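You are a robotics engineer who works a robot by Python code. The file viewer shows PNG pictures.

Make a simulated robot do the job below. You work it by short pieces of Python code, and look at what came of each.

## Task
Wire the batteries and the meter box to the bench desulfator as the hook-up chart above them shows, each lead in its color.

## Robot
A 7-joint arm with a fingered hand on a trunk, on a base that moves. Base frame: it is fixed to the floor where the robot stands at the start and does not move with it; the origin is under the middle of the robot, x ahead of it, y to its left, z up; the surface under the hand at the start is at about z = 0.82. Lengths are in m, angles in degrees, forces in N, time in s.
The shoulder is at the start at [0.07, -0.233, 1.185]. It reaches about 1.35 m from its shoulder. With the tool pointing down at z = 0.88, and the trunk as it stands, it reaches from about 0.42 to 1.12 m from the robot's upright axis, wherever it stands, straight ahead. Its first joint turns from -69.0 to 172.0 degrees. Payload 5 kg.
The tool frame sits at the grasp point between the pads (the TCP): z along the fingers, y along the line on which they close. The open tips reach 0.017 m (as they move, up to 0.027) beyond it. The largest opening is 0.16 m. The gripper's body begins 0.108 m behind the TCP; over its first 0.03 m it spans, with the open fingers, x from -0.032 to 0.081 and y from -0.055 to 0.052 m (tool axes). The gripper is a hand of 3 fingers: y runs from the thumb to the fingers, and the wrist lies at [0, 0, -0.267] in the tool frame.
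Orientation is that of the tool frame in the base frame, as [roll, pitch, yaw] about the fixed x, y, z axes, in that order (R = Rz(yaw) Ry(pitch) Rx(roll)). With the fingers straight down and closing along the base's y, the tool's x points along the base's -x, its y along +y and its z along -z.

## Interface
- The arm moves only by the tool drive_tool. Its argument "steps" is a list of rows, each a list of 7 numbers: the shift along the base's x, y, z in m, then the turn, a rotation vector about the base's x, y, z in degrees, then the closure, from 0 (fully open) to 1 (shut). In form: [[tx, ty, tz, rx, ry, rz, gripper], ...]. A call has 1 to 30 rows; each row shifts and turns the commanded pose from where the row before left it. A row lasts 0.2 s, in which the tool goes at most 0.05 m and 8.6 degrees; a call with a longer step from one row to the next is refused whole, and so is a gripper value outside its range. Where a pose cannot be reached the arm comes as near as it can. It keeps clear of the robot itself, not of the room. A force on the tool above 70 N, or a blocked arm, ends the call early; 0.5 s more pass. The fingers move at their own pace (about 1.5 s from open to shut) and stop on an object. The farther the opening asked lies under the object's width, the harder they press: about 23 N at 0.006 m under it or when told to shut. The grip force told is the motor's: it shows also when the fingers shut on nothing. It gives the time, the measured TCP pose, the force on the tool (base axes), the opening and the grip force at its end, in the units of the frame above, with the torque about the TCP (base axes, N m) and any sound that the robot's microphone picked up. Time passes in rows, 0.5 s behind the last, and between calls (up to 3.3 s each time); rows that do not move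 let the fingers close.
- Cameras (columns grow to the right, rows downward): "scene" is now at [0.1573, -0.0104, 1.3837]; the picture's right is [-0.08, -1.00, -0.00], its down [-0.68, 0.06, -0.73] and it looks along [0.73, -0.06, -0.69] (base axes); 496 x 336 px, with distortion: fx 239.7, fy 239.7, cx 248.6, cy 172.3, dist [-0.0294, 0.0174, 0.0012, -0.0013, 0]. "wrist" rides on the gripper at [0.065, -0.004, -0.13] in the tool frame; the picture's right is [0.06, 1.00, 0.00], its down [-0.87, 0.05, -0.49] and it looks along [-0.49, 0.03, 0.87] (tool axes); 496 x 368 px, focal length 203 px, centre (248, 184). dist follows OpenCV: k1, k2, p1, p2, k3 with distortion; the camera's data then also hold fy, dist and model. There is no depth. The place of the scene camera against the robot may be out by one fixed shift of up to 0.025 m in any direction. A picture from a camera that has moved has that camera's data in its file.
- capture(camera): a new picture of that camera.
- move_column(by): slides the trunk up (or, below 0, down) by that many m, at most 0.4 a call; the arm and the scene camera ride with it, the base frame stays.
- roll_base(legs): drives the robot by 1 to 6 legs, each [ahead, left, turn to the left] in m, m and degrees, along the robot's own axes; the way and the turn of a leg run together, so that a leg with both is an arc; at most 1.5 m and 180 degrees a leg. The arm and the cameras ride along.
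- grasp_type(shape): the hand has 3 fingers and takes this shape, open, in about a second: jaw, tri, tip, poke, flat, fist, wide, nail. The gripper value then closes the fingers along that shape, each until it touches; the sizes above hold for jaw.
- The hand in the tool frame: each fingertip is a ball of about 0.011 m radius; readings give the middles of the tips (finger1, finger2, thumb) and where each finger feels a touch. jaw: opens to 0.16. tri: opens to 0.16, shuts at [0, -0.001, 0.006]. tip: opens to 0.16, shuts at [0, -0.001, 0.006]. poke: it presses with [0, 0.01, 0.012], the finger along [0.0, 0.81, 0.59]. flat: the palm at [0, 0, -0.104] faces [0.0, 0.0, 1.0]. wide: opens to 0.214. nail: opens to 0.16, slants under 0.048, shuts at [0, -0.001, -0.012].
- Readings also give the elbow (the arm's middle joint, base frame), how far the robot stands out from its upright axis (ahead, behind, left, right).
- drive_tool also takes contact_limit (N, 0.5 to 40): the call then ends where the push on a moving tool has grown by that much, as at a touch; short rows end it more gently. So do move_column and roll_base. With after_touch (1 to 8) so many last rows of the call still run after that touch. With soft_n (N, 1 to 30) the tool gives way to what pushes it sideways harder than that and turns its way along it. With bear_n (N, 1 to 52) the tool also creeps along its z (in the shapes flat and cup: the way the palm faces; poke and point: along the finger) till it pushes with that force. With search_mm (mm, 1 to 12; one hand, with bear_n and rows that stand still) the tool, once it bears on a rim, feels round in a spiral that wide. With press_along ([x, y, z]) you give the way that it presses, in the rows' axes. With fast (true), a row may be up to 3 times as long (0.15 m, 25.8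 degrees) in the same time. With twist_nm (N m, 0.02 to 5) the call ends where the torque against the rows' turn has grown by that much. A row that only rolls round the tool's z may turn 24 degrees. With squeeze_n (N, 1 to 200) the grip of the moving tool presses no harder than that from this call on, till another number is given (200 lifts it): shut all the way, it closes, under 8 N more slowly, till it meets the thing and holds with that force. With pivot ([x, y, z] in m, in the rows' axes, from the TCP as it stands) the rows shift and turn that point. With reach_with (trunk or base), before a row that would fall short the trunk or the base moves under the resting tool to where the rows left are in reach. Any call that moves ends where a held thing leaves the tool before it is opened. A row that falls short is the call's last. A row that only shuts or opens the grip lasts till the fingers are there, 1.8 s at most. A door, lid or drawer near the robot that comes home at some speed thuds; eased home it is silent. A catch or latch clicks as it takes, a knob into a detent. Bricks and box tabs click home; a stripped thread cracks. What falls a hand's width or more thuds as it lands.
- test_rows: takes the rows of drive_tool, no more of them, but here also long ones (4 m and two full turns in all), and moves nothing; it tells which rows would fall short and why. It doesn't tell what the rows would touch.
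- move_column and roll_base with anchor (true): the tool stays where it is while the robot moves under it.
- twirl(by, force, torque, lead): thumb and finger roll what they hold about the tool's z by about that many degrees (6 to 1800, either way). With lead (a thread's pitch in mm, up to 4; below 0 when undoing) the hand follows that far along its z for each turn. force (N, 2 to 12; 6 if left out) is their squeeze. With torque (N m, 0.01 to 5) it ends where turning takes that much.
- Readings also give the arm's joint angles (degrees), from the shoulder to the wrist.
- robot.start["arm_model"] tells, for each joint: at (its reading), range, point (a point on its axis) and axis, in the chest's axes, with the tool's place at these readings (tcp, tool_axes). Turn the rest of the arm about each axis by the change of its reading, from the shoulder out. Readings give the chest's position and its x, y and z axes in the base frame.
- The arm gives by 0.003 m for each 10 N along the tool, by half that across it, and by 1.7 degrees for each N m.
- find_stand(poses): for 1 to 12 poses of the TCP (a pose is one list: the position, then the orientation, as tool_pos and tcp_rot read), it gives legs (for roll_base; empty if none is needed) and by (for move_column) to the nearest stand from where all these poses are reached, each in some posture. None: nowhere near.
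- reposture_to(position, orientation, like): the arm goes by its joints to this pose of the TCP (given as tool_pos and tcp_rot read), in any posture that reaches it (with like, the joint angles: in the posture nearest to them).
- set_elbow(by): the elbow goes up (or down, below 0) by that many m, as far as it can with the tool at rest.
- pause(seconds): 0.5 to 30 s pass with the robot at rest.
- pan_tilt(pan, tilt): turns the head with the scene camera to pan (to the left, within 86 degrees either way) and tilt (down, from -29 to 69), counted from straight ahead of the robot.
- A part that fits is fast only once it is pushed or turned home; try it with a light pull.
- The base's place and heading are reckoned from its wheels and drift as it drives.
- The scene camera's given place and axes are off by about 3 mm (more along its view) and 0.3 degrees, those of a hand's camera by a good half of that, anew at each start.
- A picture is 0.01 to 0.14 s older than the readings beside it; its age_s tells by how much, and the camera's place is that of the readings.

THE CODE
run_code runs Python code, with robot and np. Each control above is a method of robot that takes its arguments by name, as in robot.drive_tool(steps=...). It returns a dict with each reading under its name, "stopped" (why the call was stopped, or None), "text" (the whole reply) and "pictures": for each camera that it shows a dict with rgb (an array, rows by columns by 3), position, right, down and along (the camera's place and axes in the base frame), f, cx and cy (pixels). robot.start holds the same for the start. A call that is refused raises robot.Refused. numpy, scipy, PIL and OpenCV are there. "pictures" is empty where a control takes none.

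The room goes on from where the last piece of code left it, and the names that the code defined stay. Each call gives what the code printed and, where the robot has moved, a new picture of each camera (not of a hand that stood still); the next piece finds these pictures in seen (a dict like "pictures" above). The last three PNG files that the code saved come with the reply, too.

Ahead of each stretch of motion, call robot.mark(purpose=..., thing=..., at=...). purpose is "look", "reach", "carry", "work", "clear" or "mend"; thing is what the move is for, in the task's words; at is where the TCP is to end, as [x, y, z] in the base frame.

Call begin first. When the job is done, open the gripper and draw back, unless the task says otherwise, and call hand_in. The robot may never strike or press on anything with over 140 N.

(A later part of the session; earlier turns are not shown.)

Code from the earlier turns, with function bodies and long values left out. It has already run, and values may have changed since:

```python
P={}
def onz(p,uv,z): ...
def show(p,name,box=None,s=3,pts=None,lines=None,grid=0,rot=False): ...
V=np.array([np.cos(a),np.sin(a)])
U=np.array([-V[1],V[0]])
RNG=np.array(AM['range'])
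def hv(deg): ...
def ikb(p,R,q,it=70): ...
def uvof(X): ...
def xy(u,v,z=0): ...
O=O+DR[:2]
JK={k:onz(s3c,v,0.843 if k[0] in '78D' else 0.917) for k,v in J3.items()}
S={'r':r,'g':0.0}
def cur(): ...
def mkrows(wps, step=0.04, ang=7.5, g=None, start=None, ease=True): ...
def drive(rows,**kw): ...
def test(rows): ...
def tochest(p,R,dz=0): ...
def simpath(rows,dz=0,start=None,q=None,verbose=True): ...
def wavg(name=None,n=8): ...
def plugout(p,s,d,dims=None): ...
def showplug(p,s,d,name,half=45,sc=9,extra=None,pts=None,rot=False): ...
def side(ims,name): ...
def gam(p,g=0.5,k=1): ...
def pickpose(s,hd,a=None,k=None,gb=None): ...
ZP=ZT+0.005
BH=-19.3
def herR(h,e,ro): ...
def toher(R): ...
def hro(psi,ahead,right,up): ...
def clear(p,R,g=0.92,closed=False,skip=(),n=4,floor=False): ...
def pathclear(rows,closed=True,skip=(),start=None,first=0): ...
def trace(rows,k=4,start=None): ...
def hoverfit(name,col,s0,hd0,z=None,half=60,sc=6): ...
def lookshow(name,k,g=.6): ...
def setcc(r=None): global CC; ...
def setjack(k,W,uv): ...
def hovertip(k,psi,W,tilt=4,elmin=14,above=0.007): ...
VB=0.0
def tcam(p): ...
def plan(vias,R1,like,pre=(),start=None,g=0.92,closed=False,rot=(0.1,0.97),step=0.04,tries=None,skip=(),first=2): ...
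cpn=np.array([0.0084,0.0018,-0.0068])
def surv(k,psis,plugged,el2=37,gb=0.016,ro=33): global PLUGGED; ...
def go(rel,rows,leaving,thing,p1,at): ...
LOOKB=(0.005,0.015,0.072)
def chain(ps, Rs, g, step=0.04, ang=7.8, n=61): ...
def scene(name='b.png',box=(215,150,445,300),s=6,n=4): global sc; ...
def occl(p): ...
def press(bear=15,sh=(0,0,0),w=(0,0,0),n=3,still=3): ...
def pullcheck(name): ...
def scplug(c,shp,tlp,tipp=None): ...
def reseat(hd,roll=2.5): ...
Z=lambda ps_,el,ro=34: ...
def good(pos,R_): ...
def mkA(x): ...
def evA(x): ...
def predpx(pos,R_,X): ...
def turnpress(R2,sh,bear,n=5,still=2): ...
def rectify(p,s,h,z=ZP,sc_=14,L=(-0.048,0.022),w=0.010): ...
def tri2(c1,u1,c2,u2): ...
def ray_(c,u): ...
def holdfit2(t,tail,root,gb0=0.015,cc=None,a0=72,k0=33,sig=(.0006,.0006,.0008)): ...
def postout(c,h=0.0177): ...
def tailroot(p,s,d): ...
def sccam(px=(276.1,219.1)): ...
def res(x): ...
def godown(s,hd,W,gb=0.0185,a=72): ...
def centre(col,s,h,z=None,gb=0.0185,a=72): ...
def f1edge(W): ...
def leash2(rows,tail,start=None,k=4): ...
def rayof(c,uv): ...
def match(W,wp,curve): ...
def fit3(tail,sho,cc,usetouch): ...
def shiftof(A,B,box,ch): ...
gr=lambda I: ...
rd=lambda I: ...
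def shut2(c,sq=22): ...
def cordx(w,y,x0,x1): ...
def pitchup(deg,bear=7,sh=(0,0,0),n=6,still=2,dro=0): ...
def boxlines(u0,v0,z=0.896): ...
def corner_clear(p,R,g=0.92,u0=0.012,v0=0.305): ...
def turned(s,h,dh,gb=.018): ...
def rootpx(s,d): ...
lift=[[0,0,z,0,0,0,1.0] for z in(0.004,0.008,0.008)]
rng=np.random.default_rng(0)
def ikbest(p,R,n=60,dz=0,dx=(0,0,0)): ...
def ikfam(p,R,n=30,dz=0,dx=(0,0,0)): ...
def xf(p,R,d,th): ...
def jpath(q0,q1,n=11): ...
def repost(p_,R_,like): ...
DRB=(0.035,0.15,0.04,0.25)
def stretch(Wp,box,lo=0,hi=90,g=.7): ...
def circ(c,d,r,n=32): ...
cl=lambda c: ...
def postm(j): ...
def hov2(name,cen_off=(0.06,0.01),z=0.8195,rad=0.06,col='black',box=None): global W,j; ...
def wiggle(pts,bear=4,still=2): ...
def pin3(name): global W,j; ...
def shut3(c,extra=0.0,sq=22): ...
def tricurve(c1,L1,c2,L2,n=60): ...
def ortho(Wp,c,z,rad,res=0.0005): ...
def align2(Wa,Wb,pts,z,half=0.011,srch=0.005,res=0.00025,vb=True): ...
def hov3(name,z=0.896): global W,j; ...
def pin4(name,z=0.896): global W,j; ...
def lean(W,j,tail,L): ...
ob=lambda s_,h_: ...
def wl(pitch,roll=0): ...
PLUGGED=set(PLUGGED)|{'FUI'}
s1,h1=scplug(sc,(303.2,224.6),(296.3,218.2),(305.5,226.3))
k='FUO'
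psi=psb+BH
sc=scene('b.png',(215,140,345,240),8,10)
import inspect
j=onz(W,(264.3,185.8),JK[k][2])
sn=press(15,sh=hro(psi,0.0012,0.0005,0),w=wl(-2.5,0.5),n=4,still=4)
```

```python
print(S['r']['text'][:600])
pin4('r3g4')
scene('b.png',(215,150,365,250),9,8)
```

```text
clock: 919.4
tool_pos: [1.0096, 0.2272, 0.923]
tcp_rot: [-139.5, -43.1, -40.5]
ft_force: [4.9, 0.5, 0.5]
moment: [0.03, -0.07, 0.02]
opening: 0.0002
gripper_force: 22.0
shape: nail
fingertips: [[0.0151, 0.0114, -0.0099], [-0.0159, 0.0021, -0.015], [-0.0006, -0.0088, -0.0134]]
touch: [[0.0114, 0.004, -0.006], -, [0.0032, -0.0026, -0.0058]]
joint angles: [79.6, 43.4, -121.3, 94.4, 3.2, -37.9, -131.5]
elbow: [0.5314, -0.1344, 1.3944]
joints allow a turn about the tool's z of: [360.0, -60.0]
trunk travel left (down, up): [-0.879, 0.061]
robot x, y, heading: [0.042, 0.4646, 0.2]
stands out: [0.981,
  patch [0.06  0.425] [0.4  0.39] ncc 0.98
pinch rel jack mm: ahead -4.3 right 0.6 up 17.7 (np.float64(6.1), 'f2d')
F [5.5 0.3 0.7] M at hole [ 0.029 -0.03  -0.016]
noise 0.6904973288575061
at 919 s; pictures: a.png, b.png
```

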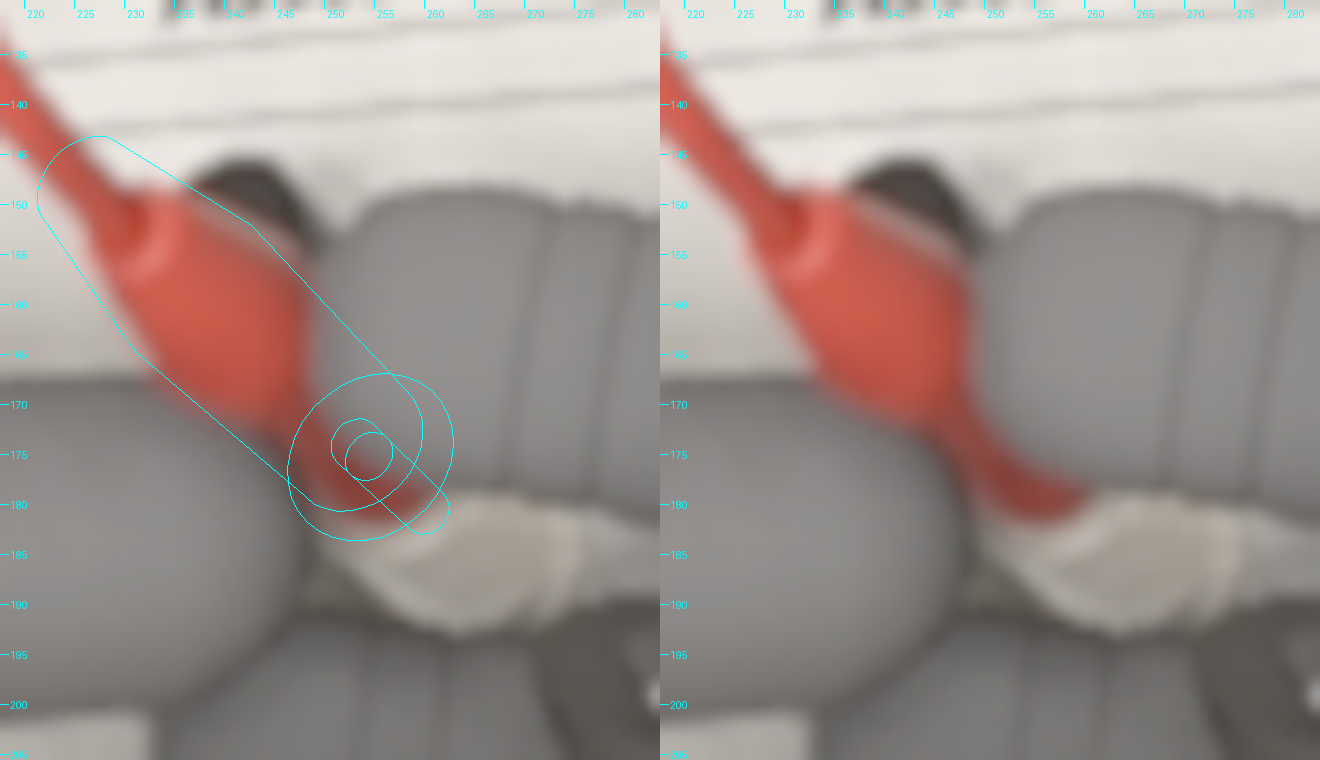

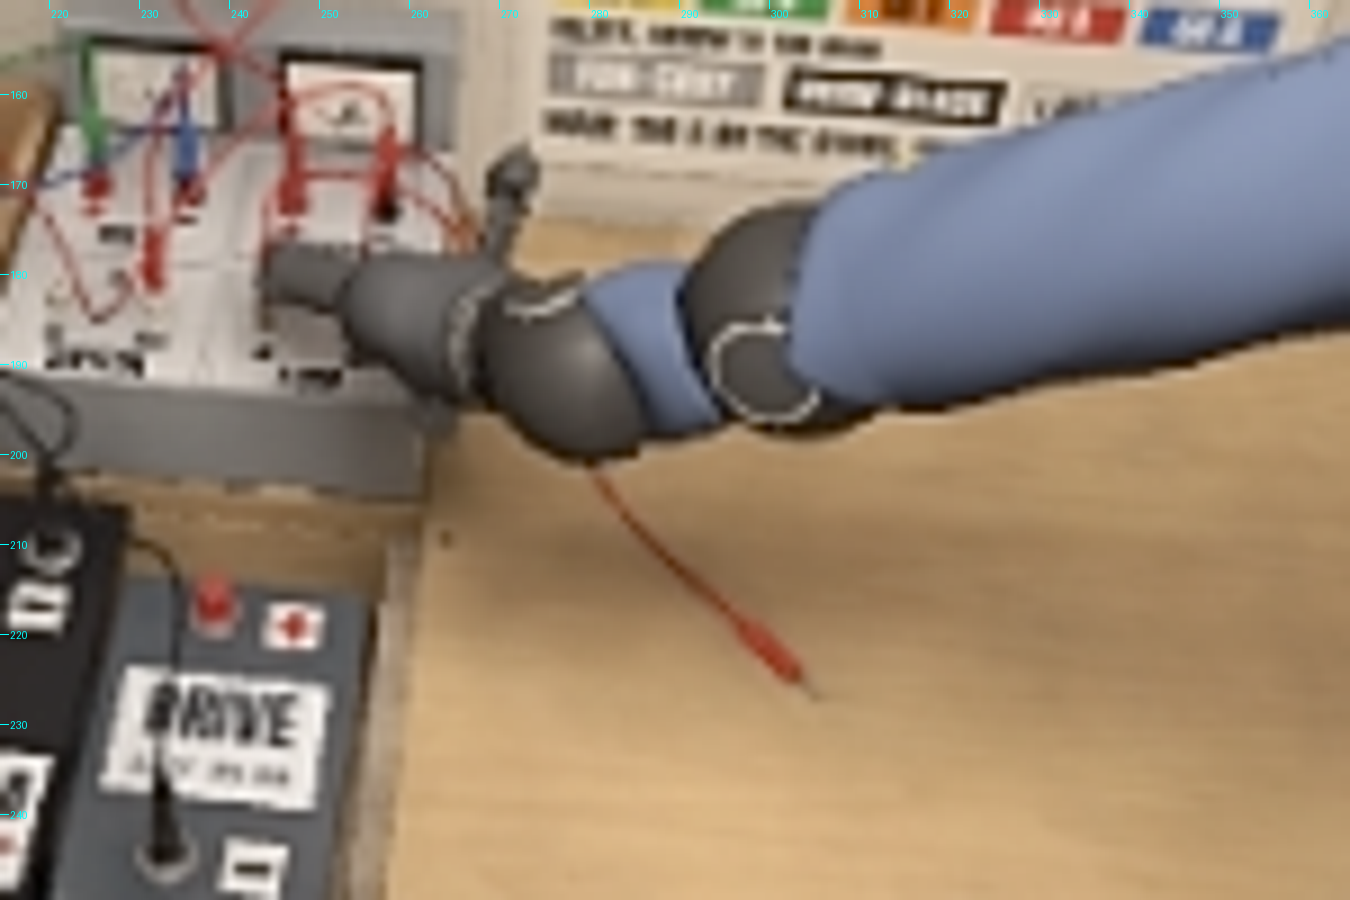

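```python
s2,h2=scplug(sc,(319,188),(310,187.3))
s1b,h1b=scplug(sc,(303,224.5),(296.5,218.5),(305.7,227.3))
print(s2,h2,s1b,h1b,np.round(uvof(s1),3),h1-BH)
```

```text
[-0.273  0.46   0.826] hd -90 len 46
[-0.179  0.213  0.826] hd -139 len 41
[ 1.0088 -0.1154  0.8255] -109.00024834286884 [0.8066 0.0545 0.8255] -158.53306367556007 [-0.179  0.212  0.826] -136.53244497928756
at 919 s; pictures: none, as the robot has not moved
```

```python
W=P['r3g4']
for px in [(360,92),(390,103),(440,110),(494,112)]:print(px,np.round(uvof(onz(W,px,0.822)),3))
for px in [(420,225),(450,268),(490,305)]:print(px,np.round(uvof(onz(W,px,0.822)),3))
pp,Rp=pickpose(s2,h2,a=70,gb=.018);print(pp,toher(Rp),ikfam(pp,Rp),ikbest(pp,Rp))
show(W,'a.png',s=2.5,grid=20)
```

```text
(360, 92) [-0.024  0.499  0.822]
(390, 103) [-0.053  0.477  0.822]
(440, 110) [-0.094  0.461  0.822]
(494, 112) [-0.129  0.453  0.822]
(420, 225) [-0.072  0.345  0.822]
(450, 268) [-0.089  0.313  0.822]
(490, 305) [-0.108  0.292  0.822]
[ 1.0072 -0.1064  0.8232] [-109.0002   70.     -144.    ] ([79, 13, -147, 23, -52, 45, -172], -1) (array([ 51.,  21., -12.,  32., -39., -86.,  85.]), 29)
at 919 s; pictures: a.png
```

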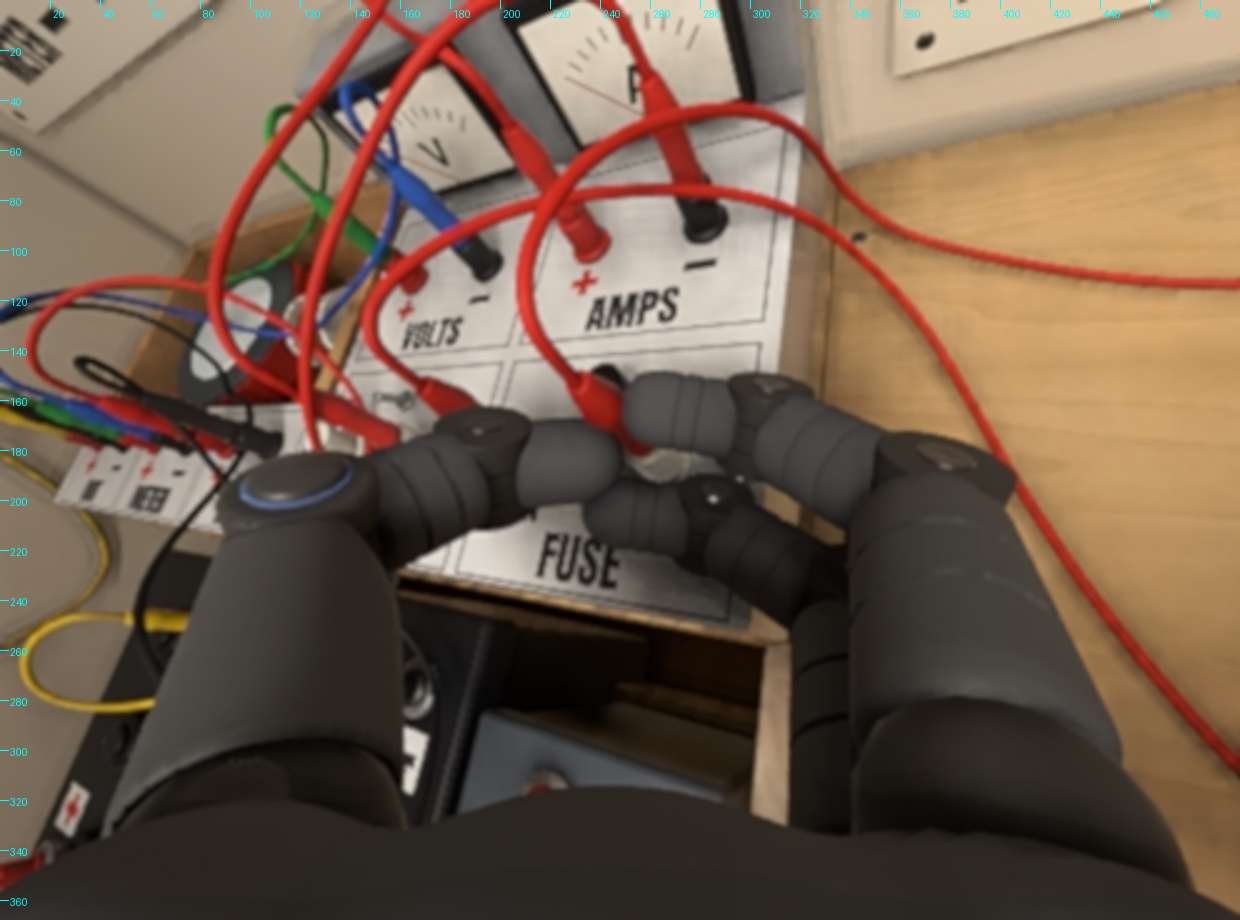

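```python
def ikall(p,R,n=200,dz=0,dx=(0,0,0),top=8):
    pc,Rc=tochest(p-np.array(dx),R,dz);q0=rng.uniform([20,-10,-147,40,-80,-110,-170],[150,80,-20,140,80,110,170],(n,7))
    q,e,m,pts=ikb(np.repeat(pc[None],n,0),np.repeat(Rc[None],n,0),q0,80);m=np.where(e<1e-3,m,-1);o=[]
    for i in np.argsort(-m):
        if m[i]<0:break
        if all(np.abs(q[i]-x).max()>25 for x in o):o.append(q[i]);print('  ',np.round(q[i]).astype(int),round(m[i]))
        if len(o)>=top:break
for hd in(-80,-90,-100):
    pp,Rp=pickpose(xy(-0.273,0.45,ZP),hd+BH,a=70,gb=.018);print(hd,clear(pp,Rp));ikall(pp,Rp)
print(RNG)
```

```text
-80 [('Bwall', (0.03, 'f1p')), ('meters', (0.1478, 'cam')), ('boxes', (0.151, 'cam')), ('A-', (0.1783, 'cam'))]
   [ 49  23 -14  37 -53 -83  90] 31
   [ 47  13  -9  38  52 -84  -9] 31
   [ 42  17 -11  46  25 -90  17] 25
   [ 43  20  -8  47 -24 -90  61] 25
   [ 74   0 104  34  59  20 -83] 23
   [ 68   2  78  24  70   0 -65] 14
   [  73   22 -107   23  -71   -5  141] 13
   [ 63  25 -52  23 -71 -52 118] 13
-90 [('Bwall', (0.0281, 'f1p')), ('meters', (0.1515, 'cam')), ('boxes', (0.1556, 'cam')), ('A-', (0.1853, 'cam'))]
   [ 52  21 -14  32 -49 -85  95] 30
   [ 47  15 -12  37  37 -89  14] 26
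   [ 77   4 122  30  51  37 -83] 25
   [ 46  19  -8  41 -22 -91  69] 24
   [ 44  17 -11  43  10 -92  39] 23
   [  73   13 -144   13  -65   31  161] 3
-100 [('Bwall', (0.0221, 'cam')), ('meters', (0.1573, 'wrist')), ('boxes', (0.1635, 'cam')), ('A-plug', (0.1959, 'wrist'))]
   [ 51  19  -9  33 -31 -90  85] 25
   [ 49  15 -12  34  27 -91  33] 24
   [ 48  18  -9  38  -3 -92  60] 23
   [ 77   9 136  24  46  50 -80] 11
[[ -66.  170.]
 [ -23.  147.]
 [-147.  147.]
 [   2.  144.]
 [ -84.   84.]
 [-115.  115.]
 [-172.  172.]]
at 919 s; pictures: none, as the robot has not moved
```

```python
for hd in(-80,-90,-100):
    pp,Rp=pickpose(xy(-0.273,0.45,ZP),hd+BH,a=70,gb=.018)
    for dz,dx in[(-0.1,(0,0,0)),(-0.15,(0,0,0)),(-0.2,(0,0,0)),(-0.3,(0,0,0)),(0,(0.08,0,0)),(0,(0.05,-0.1,0)),(0,(0,-0.15,0))]:
        print(hd,dz,dx,ikfam(pp,Rp,60,dz,dx))
print(O,U,V,uvof(np.array([0.045,0.463,0])))
for dz in(0,-0.05,-0.1,-0.15,-0.2):
  for kk,ps_ in(('SWI',2),('D+',35)):
    o=[]
    for el,up in((19,0.03),(38,0.015)):
        R=herR(ps_+BH,el,34);o.append(ikfam(JK[kk]+[0,0,up]-R@cpn,R,40,dz))
    print(dz,kk,o)
print(JK['D+'],JK['SWI'])
```

```text
-80 -0.1 (0, 0, 0) ([43, 21, -14, 57, 24, -101, 18], 14)
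-80 -0.15 (0, 0, 0) ([100, 21, -147, 54, -54, 29, -172], -1)
-80 -0.2 (0, 0, 0) ([104, 22, -147, 57, -57, 30, -172], -1)
-80 -0.3 (0, 0, 0) ([112, 22, -147, 60, -61, 34, -172], -1)
-80 0 (0.08, 0, 0) ([91, 26, -147, 61, -49, 16, -172], -1)
-80 0 (0.05, -0.1, 0) ([90, 19, -147, 58, -52, 17, -172], -1)
-80 0 (0, -0.15, 0) ([86, 12, -147, 46, -54, 25, -172], -1)
-90 -0.1 (0, 0, 0) ([92, 19, -147, 43, -58, 33, -172], -1)
-90 -0.15 (0, 0, 0) ([97, 20, -147, 47, -60, 33, -172], -1)
-90 -0.2 (0, 0, 0) ([101, 21, -147, 50, -62, 33, -172], -1)
-90 -0.3 (0, 0, 0) ([109, 21, -147, 54, -67, 36, -172], -1)
-90 0 (0.08, 0, 0) ([89, 25, -147, 56, -53, 19, -172], -1)
-90 0 (0.05, -0.1, 0) ([87, 18, -147, 53, -57, 20, -172], -1)
-90 0 (0, -0.15, 0) ([83, 10, -147, 38, -59, 29, -172], -1)
-100 -0.1 (0, 0, 0) ([88, 17, -147, 33, -63, 39, -172], -1)
-100 -0.15 (0, 0, 0) ([93, 18, -147, 38, -65, 37, -172], -1)
-100 -0.2 (0, 0, 0) ([97, 19, -147, 42, -67, 37, -172], -1)
-100 -0.3 (0, 0, 0) ([105, 20, -147, 46, -72, 39, -172], -1)
-100 0 (0.08, 0, 0) ([86, 25, -146, 49, -58, 22, -172], 0)
-100 0 (0.05, -0.1, 0) ([84, 18, -143, 45, -63, 22, -170], 2)
-100 0 (0, -0.15, 0) ([78, 7, -147, 25, -65, 36, -172], -1)
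[0.6645 0.2941] [0.3305 0.9438] [ 0.9438 -0.3305] [-0.0453 -0.6405  0.    ]
0 SWI [([72, 19, -114, 78, 0, -75, -117], 33), ([61, 22, -84, 77, -30, -67, -116], 45)]
0 D+ [([65, 38, -126, 96, 46, -42, -162], 10), ([66, 42, -111, 100, 4, -44, -143], 29)]
-0.05 SWI [([74, 21, -110, 83, -6, -77, -115], 37), ([62, 23, -80, 80, -38, -69, -112], 46)]
-0.05 D+ [([69, 40, -126, 102, 44, -44, -162], 10), ([68, 44, -108, 105, -2, -46, -141], 31)]
-0.1 SWI [([78, 22, -108, 86, -24, -77, -101], 38), ([59, 23, -70, 83, -42, -74, -116], 41)]
-0.1 D+ [([73, 42, -125, 107, 41, -46, -162], 10), ([70, 46, -104, 108, -9, -47, -138], 34)]
-0.15 SWI [([78, 24, -102, 89, -30, -79, -102], 36), ([56, 21, -60, 86, -47, -78, -121], 37)]
-0.15 D+ [([76, 45, -123, 111, 36, -48, -161], 11), ([71, 48, -99, 112, -17, -48, -134], 32)]
-0.2 SWI [([76, 26, -94, 92, -34, -81, -104], 34), ([53, 19, -49, 88, -49, -83, -128], 32)]
-0.2 D+ [([79, 47, -121, 115, 31, -50, -159], 13), ([73, 49, -95, 115, -26, -49, -128], 29)]
[0.9006 0.3223 0.8467] [1.0663 0.3752 0.9137]
at 919 s; pictures: none, as the robot has not moved
```

```python
print(uvof(JK['D+']),uvof(JK['D-']),uvof(JK['FUI']),uvof(JK['8-']))
surv('D+',[15,20,25,30,35,40],PLUGGED,34,0.016)
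for ps_ in(20,25,30,35):
    o=[]
    for el,up in((19,0.03),(34,0.015)):
        R=herR(ps_+BH,el,34);o.append(ikfam(JK['D+']+[0,0,up]-R@cpn,R,40))
    print(ps_,o)
s1,h1=s1b,-138+BH
pp,Rp=pickpose(s1,h1,a=70,gb=.018);print(ikfam(pp,Rp,60))
print(LOOKB,cpn)
```

```text
[0.1046 0.2136 0.8467] [0.1072 0.0759 0.8447] [0.098  0.3524 0.9137] [0.1963 0.2462 0.8467]
D+ 15 | entry D-plug:2(neck) D-:35(neck) 8-plug:59(thm) | home D-plug:21(neck) D-:53(palm) 8-plug:55(thm) | open D-plug:21(neck) 8-plug:52(thm)
D+ 20 | entry D-plug:11(neck) D-:40(neck) 8-plug:62(thm) | home D-plug:26(neck) 8-plug:58(thm) D-:59(palm) | open D-plug:26(neck) 8-plug:55(thm)
D+ 25 | entry D-plug:17(palm) D-:46(neck) 8-plug:65(thm) | home D-plug:33(neck) 8-plug:61(thm) D-:63(neck) | open D-plug:33(neck) 8-plug:58(thm)
D+ 30 | entry D-plug:23(palm) D-:53(neck) 8-plug:68(thm) | home D-plug:37(palm) 8-plug:64(thm) 8-:68(thm) | open D-plug:37(palm) 8-plug:61(thm)
D+ 35 | entry D-plug:30(palm) D-:59(palm) boxes:66(f1m) | home D-plug:42(palm) 8-plug:67(thm) boxes:67(f1m) | open D-plug:42(palm) 8-plug:64(thm)
D+ 40 | entry D-plug:38(palm) boxes:63(f1m) D-:64(palm) | home D-plug:48(palm) boxes:64(f1m) 8-plug:70(thm) | open D-plug:48(palm) boxes:63(f1m)
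20 [([69, 29, -134, 95, 56, -63, -159], 13), ([65, 37, -114, 100, 11, -61, -138], 33)]
25 [([68, 32, -132, 96, 53, -56, -160], 12), ([65, 39, -114, 100, 13, -56, -142], 30)]
30 [([69, 34, -133, 96, 50, -50, -159], 13), ([66, 40, -115, 100, 13, -50, -145], 27)]
35 [([65, 38, -126, 96, 46, -42, -162], 10), ([66, 41, -115, 100, 13, -44, -148], 24)]
([85, 30, -128, 68, -70, 16, -128], 14)
(0.005, 0.015, 0.072) [ 0.0084  0.0018 -0.0068]
at 919 s; pictures: none, as the robot has not moved
```

```python
p,R=cur();p1=p+hro(toher(R)[0],-0.016,0,0.024)
rel=[[0,0,0,0,0,0,0.965]]+mkrows([(p1,R,0.955)],step=0.012,ease=False)
for x in rel[1:]:x[6]=0.955
rel[1][6]=0.965
print(np.round(rel,4))
s,h=s1,h1
pp,Rp=pickpose(s,h,a=70,gb=.018);at=pp+[0,0,0.04]-0.008*hv(h)
print(np.round(uvof(p1),3),np.round(uvof(at),3))
vias=[xy(0.0,0.285,0.985),xy(-0.10,0.225,0.96),at]
rows=plan(vias,Rp,[85,30,-128,68,-70,16,-128],pre=rel,start=(p1,R),skip=('FUO',))
trace(rows,start=(p1,R)) if 'start' in inspect.signature(trace).parameters else None
```

```text
[[ 0.      0.      0.      0.      0.      0.      0.965 ]
 [-0.0052 -0.001   0.008   0.      0.      0.      0.965 ]
 [-0.0052 -0.001   0.008   0.      0.      0.      0.955 ]
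 [-0.0052 -0.001   0.008   0.      0.      0.      0.955 ]]
[0.043 0.334 0.947] [-0.165  0.222  0.863]
bulge [0 0 0] rows 13 q [  89.   30. -129.   70.  -71.   18. -127.] err 0.000 margin 12 clear 80
17 every row is in reach
fingertips at the last pose, as now bent (base frame): [[0.834, 0.052, 0.872], [0.81, 0.069, 0.883], [0.825, 0.076, 0.875]]
   3 [-0.02  0.27  0.98] head 38 el 50 roll 29
   7 [-0.1   0.23  0.96] head 42 el 80 roll 26
   11 [-0.16  0.22  0.88] head -138 el 71 roll -144
   12 [-0.17  0.22  0.86] head -138 el 70 roll -144
at 919 s; pictures: scene, wrist
```

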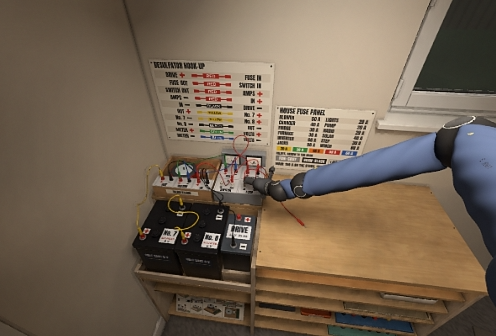

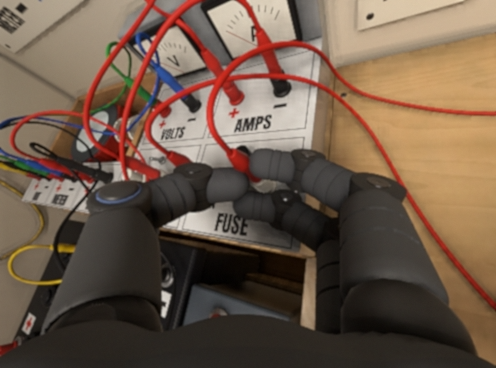

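```python
r=go(rel,rows,"the red plug in FUSE OUT","free red plug of the FUSE IN lead",p1,pp)
W,s,h=hoverfit('r4h0','red',s,h)
scene('b.png',(205,150,355,250),9,8)
```

```text
pos [0.9942, 0.2243, 0.9467] rot [-139.7, -43.1, -40.5] F [-0.3, 0.8, -0.4] M [-0.01, -0.04, 0.02] open 0.0058 gf 0.0 q [81.1, 45.6, -120.9, 98.4, 1.7, -39.4, -131.6] STOP: None
    fingertips: [[0.0151, 0.0141, -0.0113], [-0.0151, 0.0137, -0.012], [0.0006, -0.0144, -0.0127]]
    joints allow a turn about the tool's z of: [360.0, -50.0]
pos [0.8174, 0.0653, 0.8651] rot [168.2, 16.4, -15.0] F [0.2, 0.2, -0.2] M [0.05, 0.02, -0.03] open 0.0108 gf 0.1 q [88.4, 31.4, -127.3, 71.4, -72.4, 16.6, -127.4] STOP: None
    fingertips: [[0.0155, 0.0159, -0.011], [-0.0152, 0.0168, -0.0106], [0.0001, -0.0184, -0.0123]]
    joints allow a turn about the tool's z of: [300.0, -50.0]
fit [0.8019 0.0539 0.8255] [-0.181  0.209  0.826] hd -158.0 (bench -138.7) e 0.123
noise 0.6902486024484367
at 925 s; pictures: scene, wrist, a.png, b.png
```

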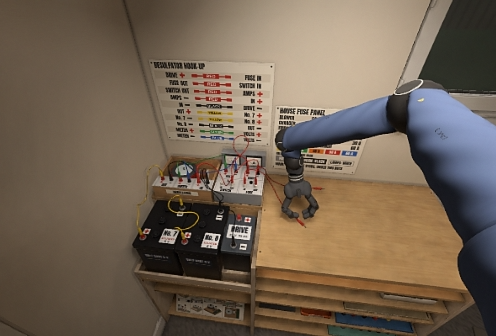

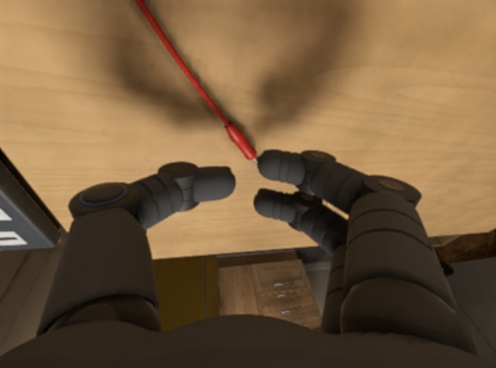

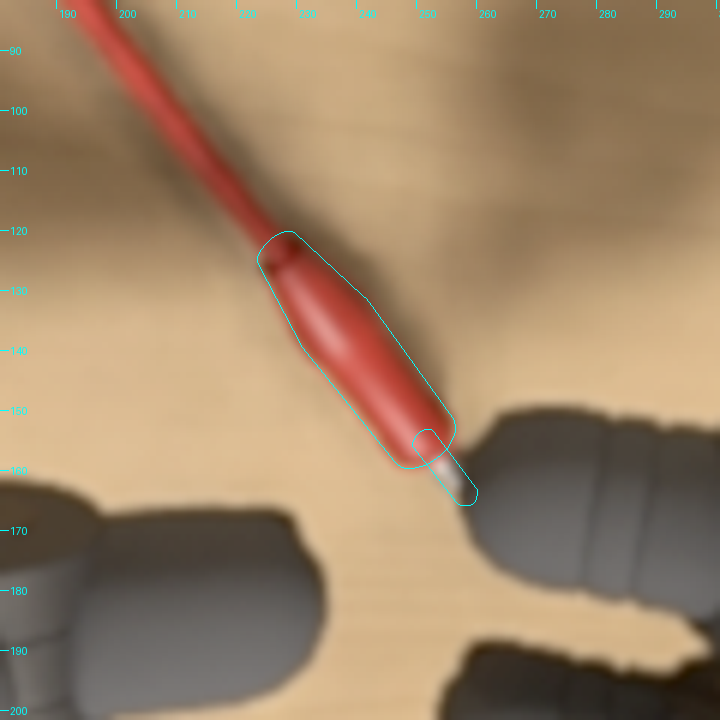

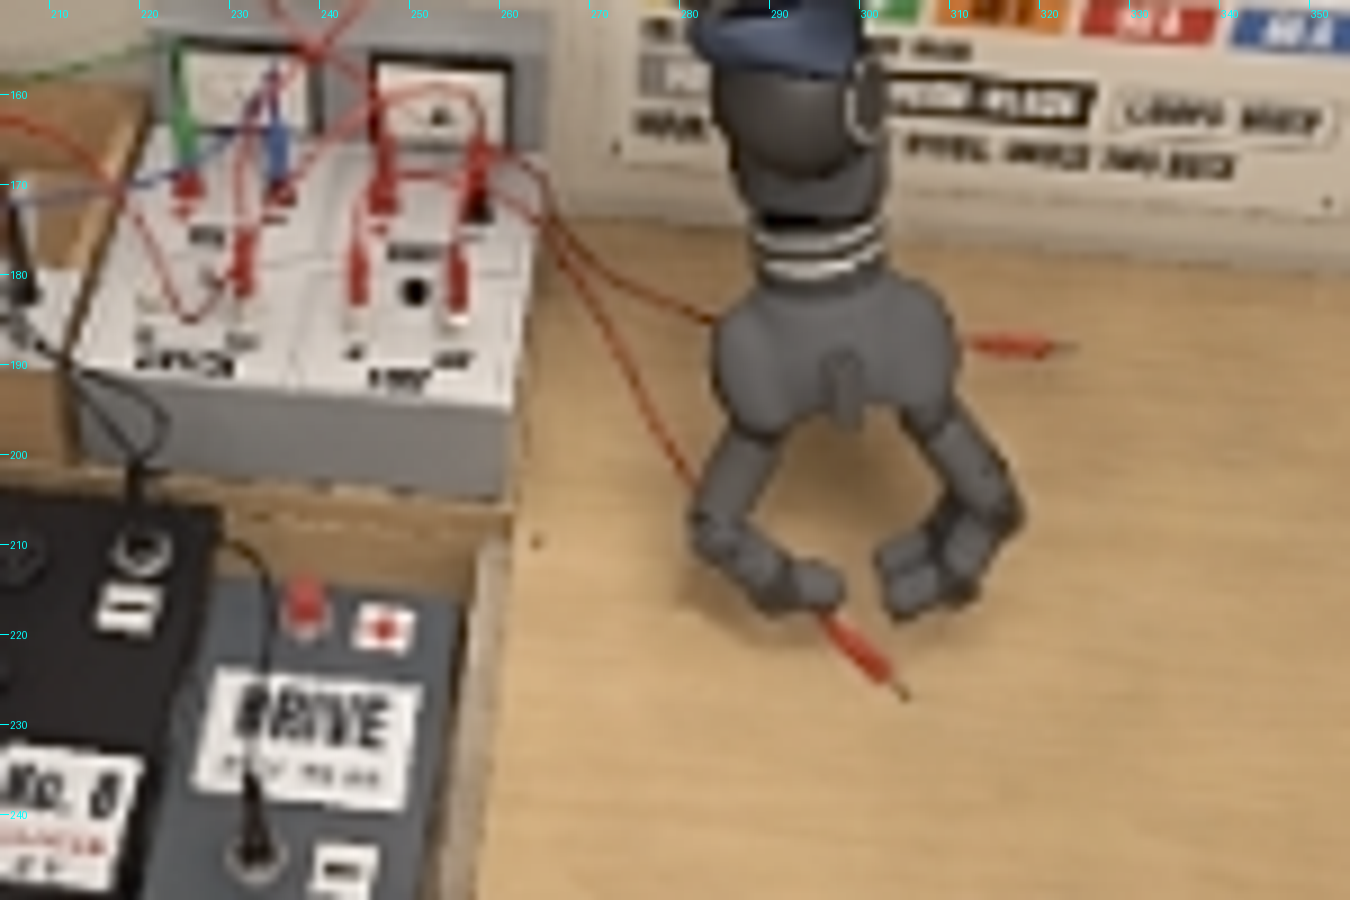

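```python
s2,h2=scplug(sc,(321.3,188.1),(312.5,187.6),(324.3,188.3))
r=godown(s,h,W,gb=.018,a=70)
W,s,h,c=centre('red',s,h,gb=.018,a=70)
showplug(gam(W,.7),s,hv(h),'a.png',60,6)
```

```text
[-0.284  0.462  0.826] hd -88 len 45
pos [0.8092, 0.0619, 0.8233] rot [167.7, 16.0, -15.6] F [0.4, -0.6, -0.4] M [0.0, -0.03, 0.0] open 0.012 gf 0.1 q [85.4, 31.0, -127.4, 69.9, -70.2, 14.9, -126.7] STOP: stopped in row 9: the force on the tool changed by as much as was asked; the commanded pose now lies on the row's line, as far along as the tool got
    fingertips: [[0.0155, 0.0159, -0.011], [-0.0152, 0.0168, -0.0106], [0.0005, -0.0175, -0.0129]]
    joints allow a turn about the tool's z of: [300.0, -50.0]
    stopped in row 9: the force on the tool changed by as much as was asked; the commanded pose now lies on the row's line, as far along as the tool got
    f1 z 0.8326 
    f2 z 0.8409 
    th z 0.8317 
off target [0.0015 0.0009 0.0001]
plug moved [1.5 1.5 0. ] -0.1 e 0.162 correction along -0.5 left -0.8 z -0.9
at 928 s; pictures: scene, wrist, a.png
```

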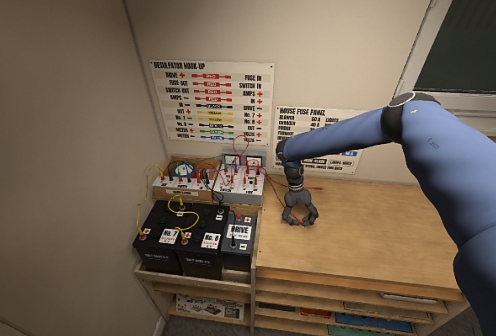

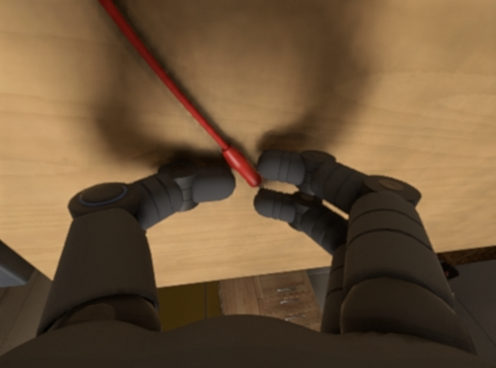

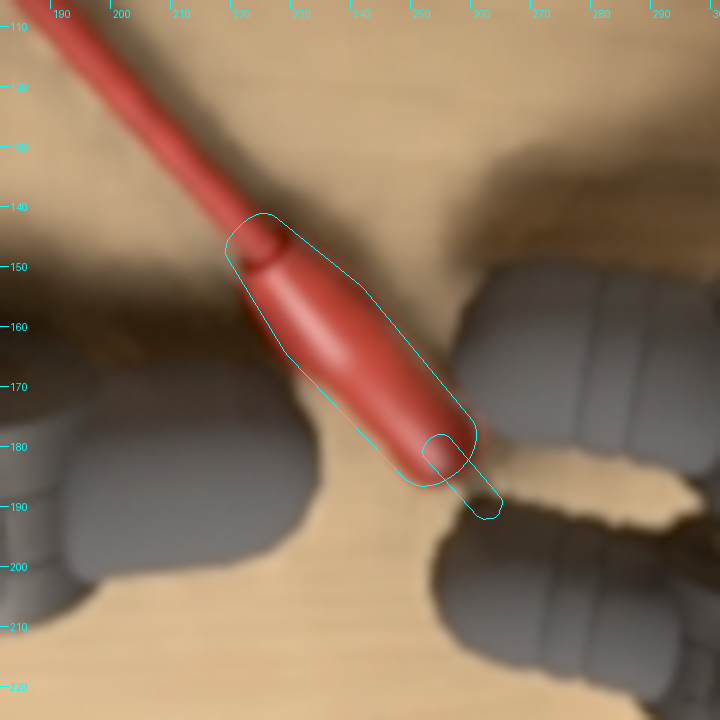

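```python
r=shut3(c,0.0004)
W=wavg('r4g0',12)
side([show(gam(W,.5),None,(218,130,284,206),10,grid=5)],'a.png')
```

```text
pos [0.8082, 0.0621, 0.8218] rot [167.6, 15.7, -15.7] F [-1.3, 0.1, 3.4] M [-0.06, -0.08, 0.01] open 0.0 gf 22.0 q [85.2, 30.9, -127.4, 69.9, -70.1, 14.7, -126.5] STOP: None
    mean force: [-0.53, -0.59, 3.54]
    fingertips: [[0.0154, 0.0137, -0.0122], [-0.0147, 0.0025, -0.0161], [0.0003, -0.0098, -0.0151]]
    touch: [[0.0129, 0.0065, -0.0073], -, [0.0047, -0.0024, -0.0089]]
    joints allow a turn about the tool's z of: [300.0, -50.0]
    f1 z 0.8319 ('touch rel', array([-0.0023,  0.0069, -0.0054]), 'z 0.8265')
    f2 z 0.8414 
    th z 0.8339 ('touch rel', array([ 0.0006, -0.0091, -0.0055]), 'z 0.8284')
GAP 0.0235
at 930 s; pictures: scene, wrist, a.png
```

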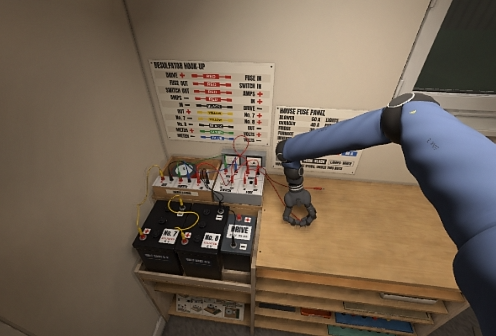

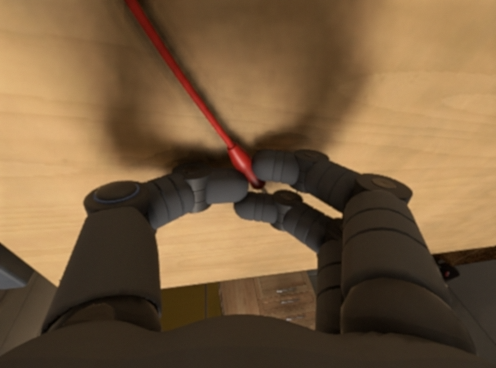

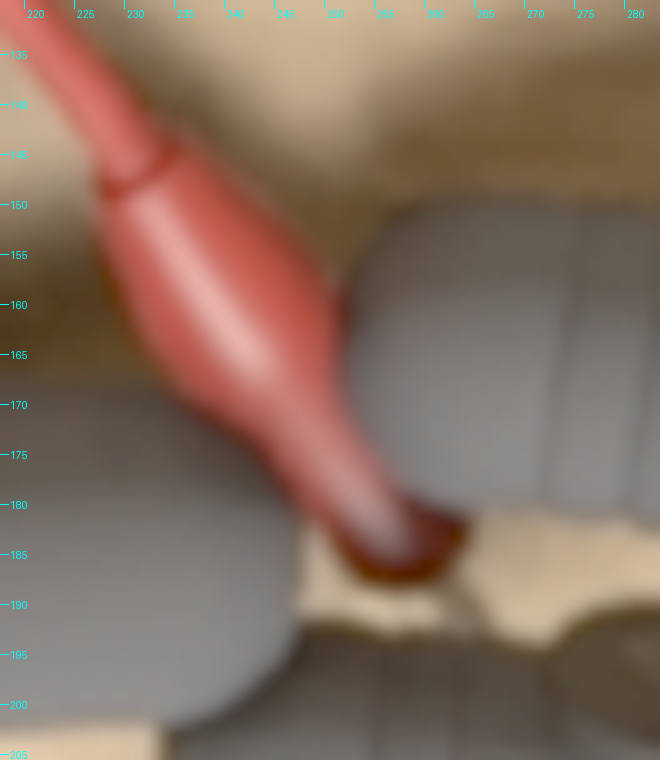

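```python
k='D+';psi=30+BH
p,R=cur();print(np.round(lift,4))
Rl=herR(psi,21,34);pl=JK[k]+[0,0,0.032]-Rl@cpn+hro(psi,*LOOKB)
pa=p+np.sum(np.array(lift)[:,:3],0)
print(np.round(uvof(pa),3),np.round(uvof(pl),3))
rows=chain([pa,xy(-0.15,0.205,0.92),xy(-0.07,0.20,0.97),xy(0.02,0.205,0.975),pl],[R,Z(41,95),Z(37,65),Z(32,38),Rl],1.0)
q,w=simpath(lift+rows,verbose=False);print(len(rows),np.round(q),w,pathclear(rows,True,(),(pa,R)));test(lift+rows)
```

```text
[[0.    0.    0.004 0.    0.    0.    1.   ]
 [0.    0.    0.008 0.    0.    0.    1.   ]
 [0.    0.    0.008 0.    0.    0.    1.   ]]
[-0.171  0.212  0.842] [0.102 0.226 0.943]
13 [  69.   42. -121.  104.   39.  -50. -161.] (np.float64(7.658122005832176e-16), np.float64(10.62736851330962)) (12, ('D+', (0.07, 'f2m')))
16 every row is in reach
fingertips at the last pose, as now bent (base frame): [[0.907, 0.295, 0.952], [0.892, 0.319, 0.936], [0.899, 0.322, 0.953]]
at 930 s; pictures: scene, wrist
```

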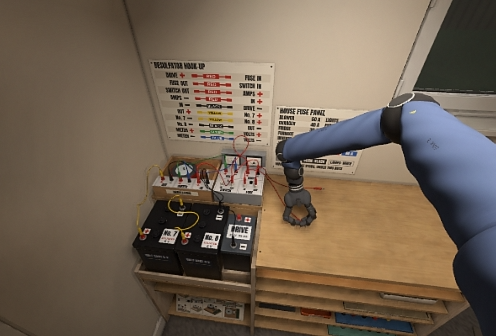

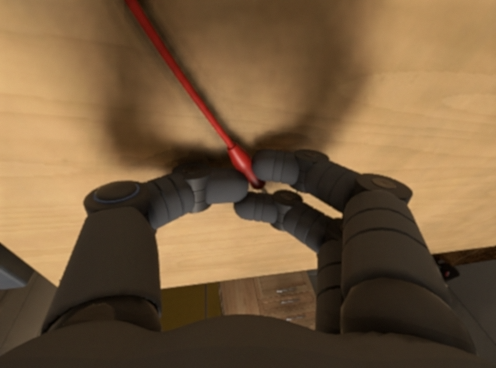

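```python
robot.mark(purpose="carry",thing="red plug of the FUSE IN lead to DRIVE +",at=list(map(float,JK[k]+[0,0,0.032]-Rl@cpn)))
r=drive(lift+rows)
W=lookshow('r4l',k)
show(gam(W,.7),'c.png',s=2.5,grid=20)
scene('b.png',(195,150,315,260),10,8)
```

```text
pos [0.909, 0.317, 0.9426] rot [-124.7, -50.5, -50.9] F [-0.4, 0.2, -0.7] M [0.02, 0.0, -0.02] open 0.0 gf 10.1 q [71.3, 41.0, -124.3, 105.0, 39.7, -51.0, -159.8] STOP: None
    fingertips: [[0.0154, 0.0113, -0.0104], [-0.0162, 0.0033, -0.0137], [-0.0001, -0.0096, -0.0127]]
    touch: [[0.0106, 0.0033, -0.0061], -, [0.0044, -0.003, -0.0084]]
    joints allow a turn about the tool's z of: [360.0, -30.0]
jack predicted [283.7748 234.602 ]
noise 0.6904569457313751
at 934 s; pictures: scene, wrist, a.png, c.png, b.png
```

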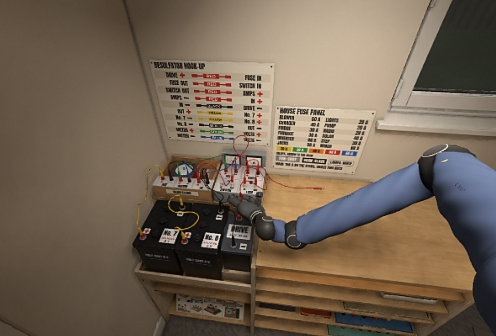

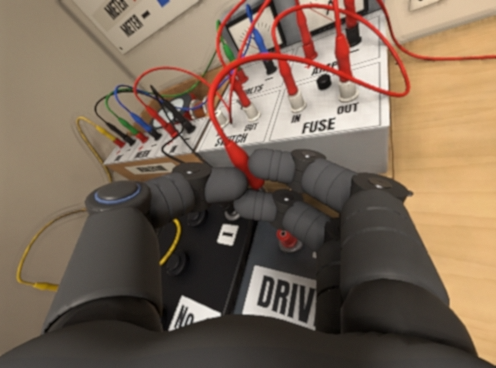

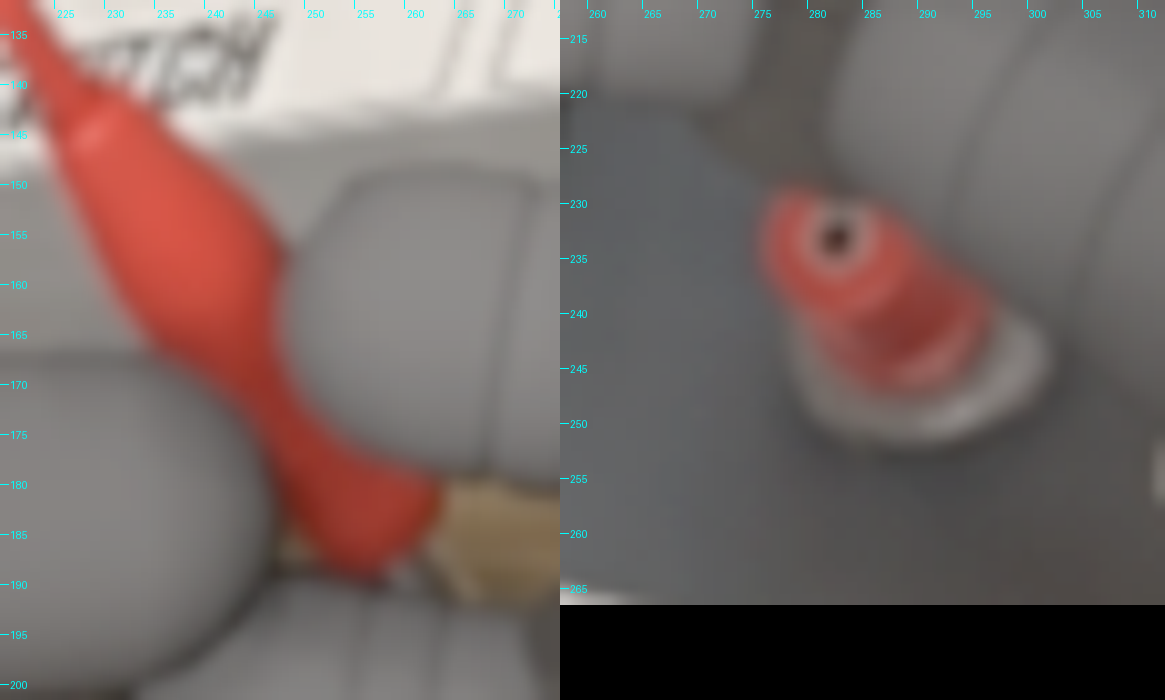

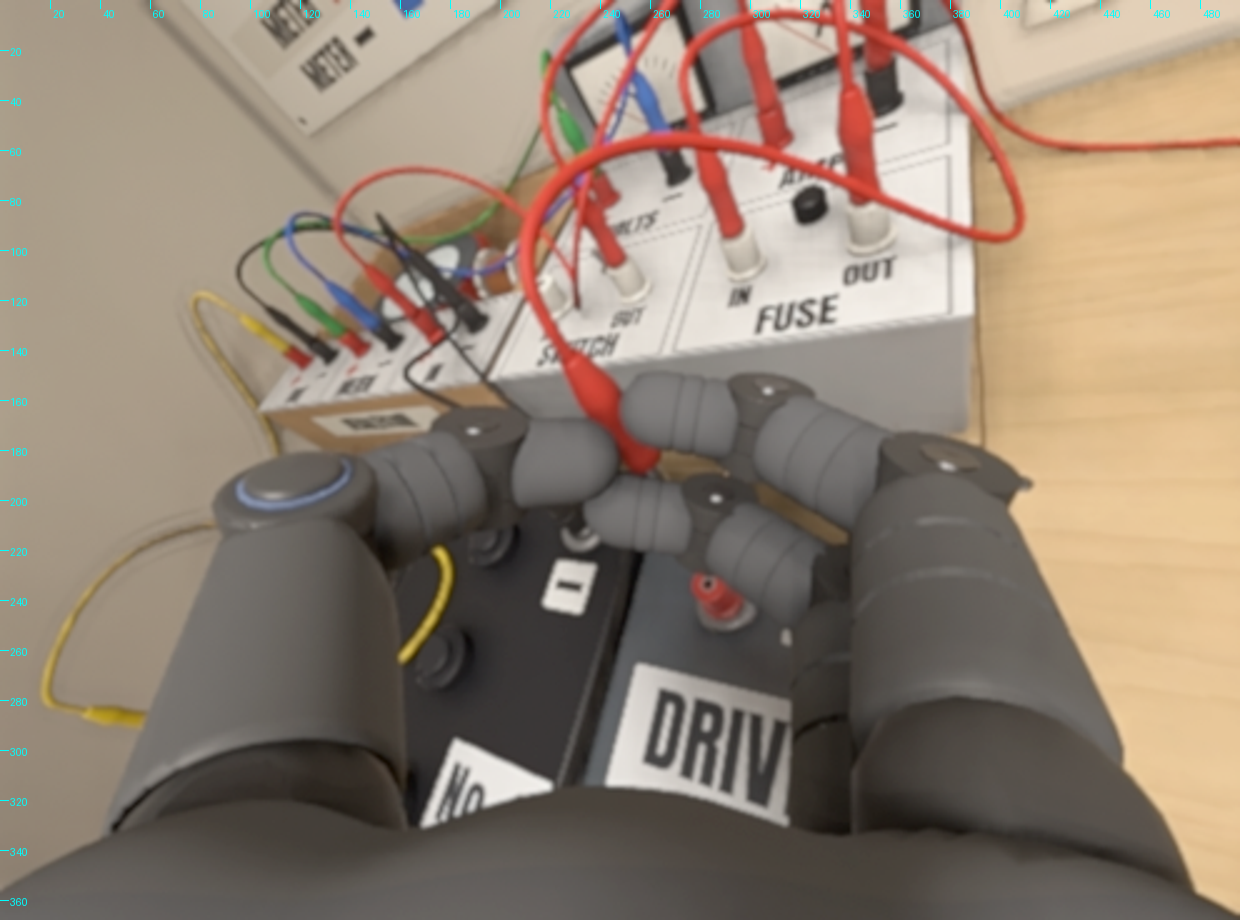

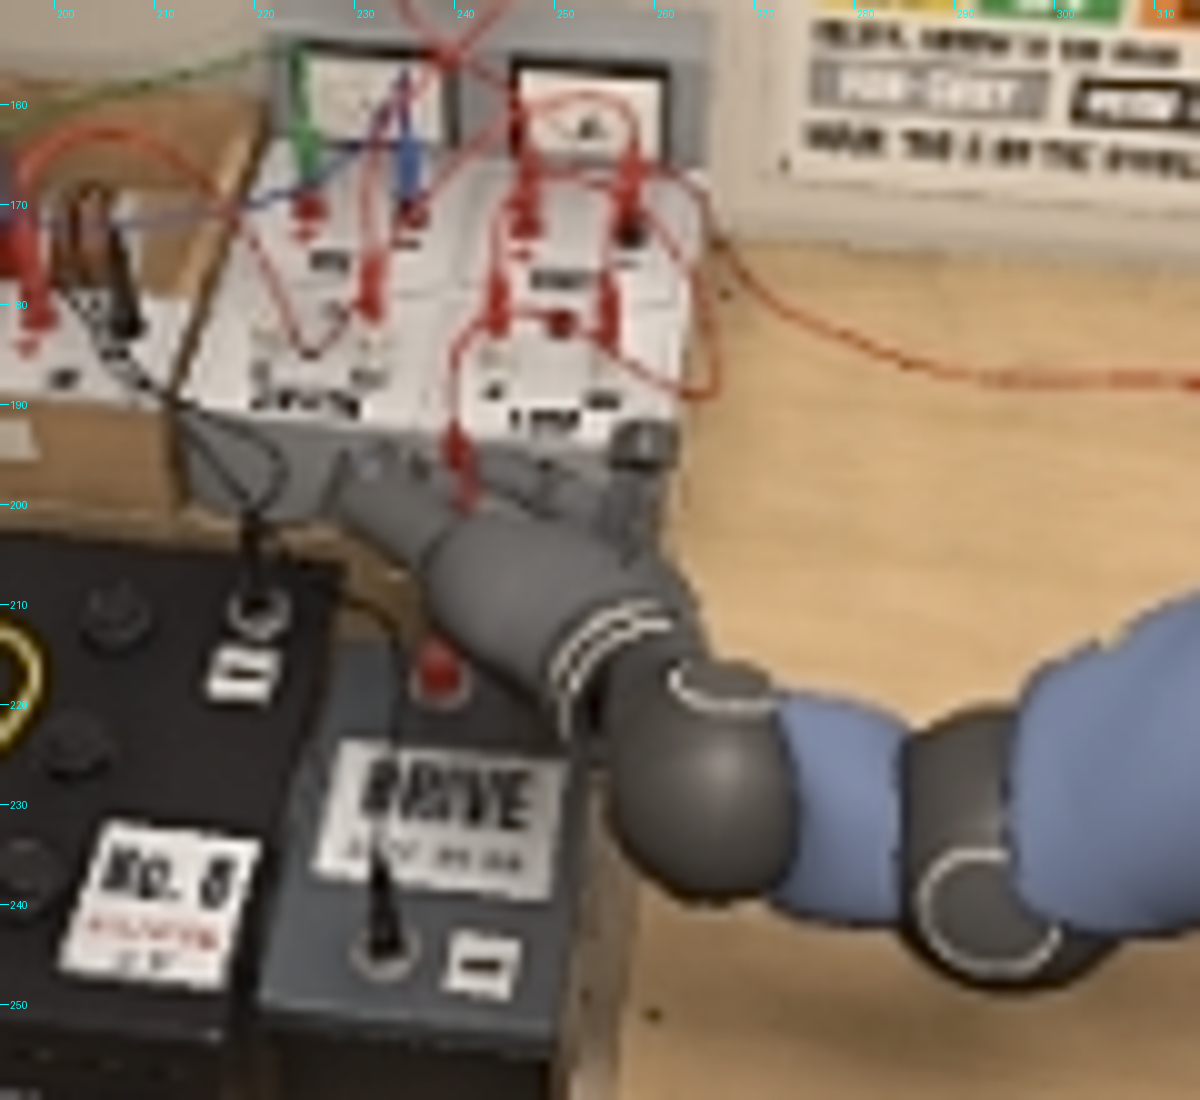

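```python
setcc();HS,HD=holdfit2(tcam(W),np.array([228.0,142.5]),np.array([261.3,187.2]),gb0=.016)
setjack(k,W,(282.6,233.1));W0=W
print(VB,JK[k],DRB)
rows,ph,Ri=hovertip(k,psi,W,tilt=3,elmin=19,above=0.011)
q,w=simpath(rows,verbose=False);print(np.round(q),w,toher(Ri));test(rows)
MK=[onz(W0,(275,288),0.8185),onz(W0,(228,236),0.8205)]
print([np.round(uvof(m),3) for m in MK])
# where will the marks and other things be seen from the hover pose
Wh=dict(W);Wh['tp']=ph;Wh['tR']=Ri
side([show(gam(W,.5),None,(218,130,284,206),10,grid=5,lines=list(plugout(tcam(W),HS,HD))),show(gam(W,.5),None,(260,212,312,262),12,grid=5,lines=postm(JK[k]))],'a.png')
```

```text
hold [ 0.0085  0.0014 -0.0063 78.1668 34.4466  0.0158] res [ 1.2  1.6  0.7 -0.1 -0.3  0.2 -0.4  0.3] tip [-0.0172  0.019   0.0002]
D+ moved mm [1.9 1.1 0. ]
0.0 [0.9025 0.3233 0.8467] (0.035, 0.15, 0.04, 0.25)
el 19 [('D-plug', (0.0213, 'palm')), ('D-', (0.0496, 'neck')), ('8-plug', (0.0625, 'thm')), ('boxes', (0.0646, 'f1d'))]
[  67.   36. -127.   97.   48.  -49. -161.] (np.float64(5.787415703742787e-16), np.float64(10.722133011292044)) [10.7    19.     34.4466]
5 every row is in reach
fingertips at the last pose, as now bent (base frame): [[0.907, 0.312, 0.891], [0.893, 0.333, 0.873], [0.9, 0.337, 0.891]]
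[array([0.114, 0.163, 0.818]), array([0.196, 0.209, 0.82 ])]
at 934 s; pictures: scene, wrist, a.png
```

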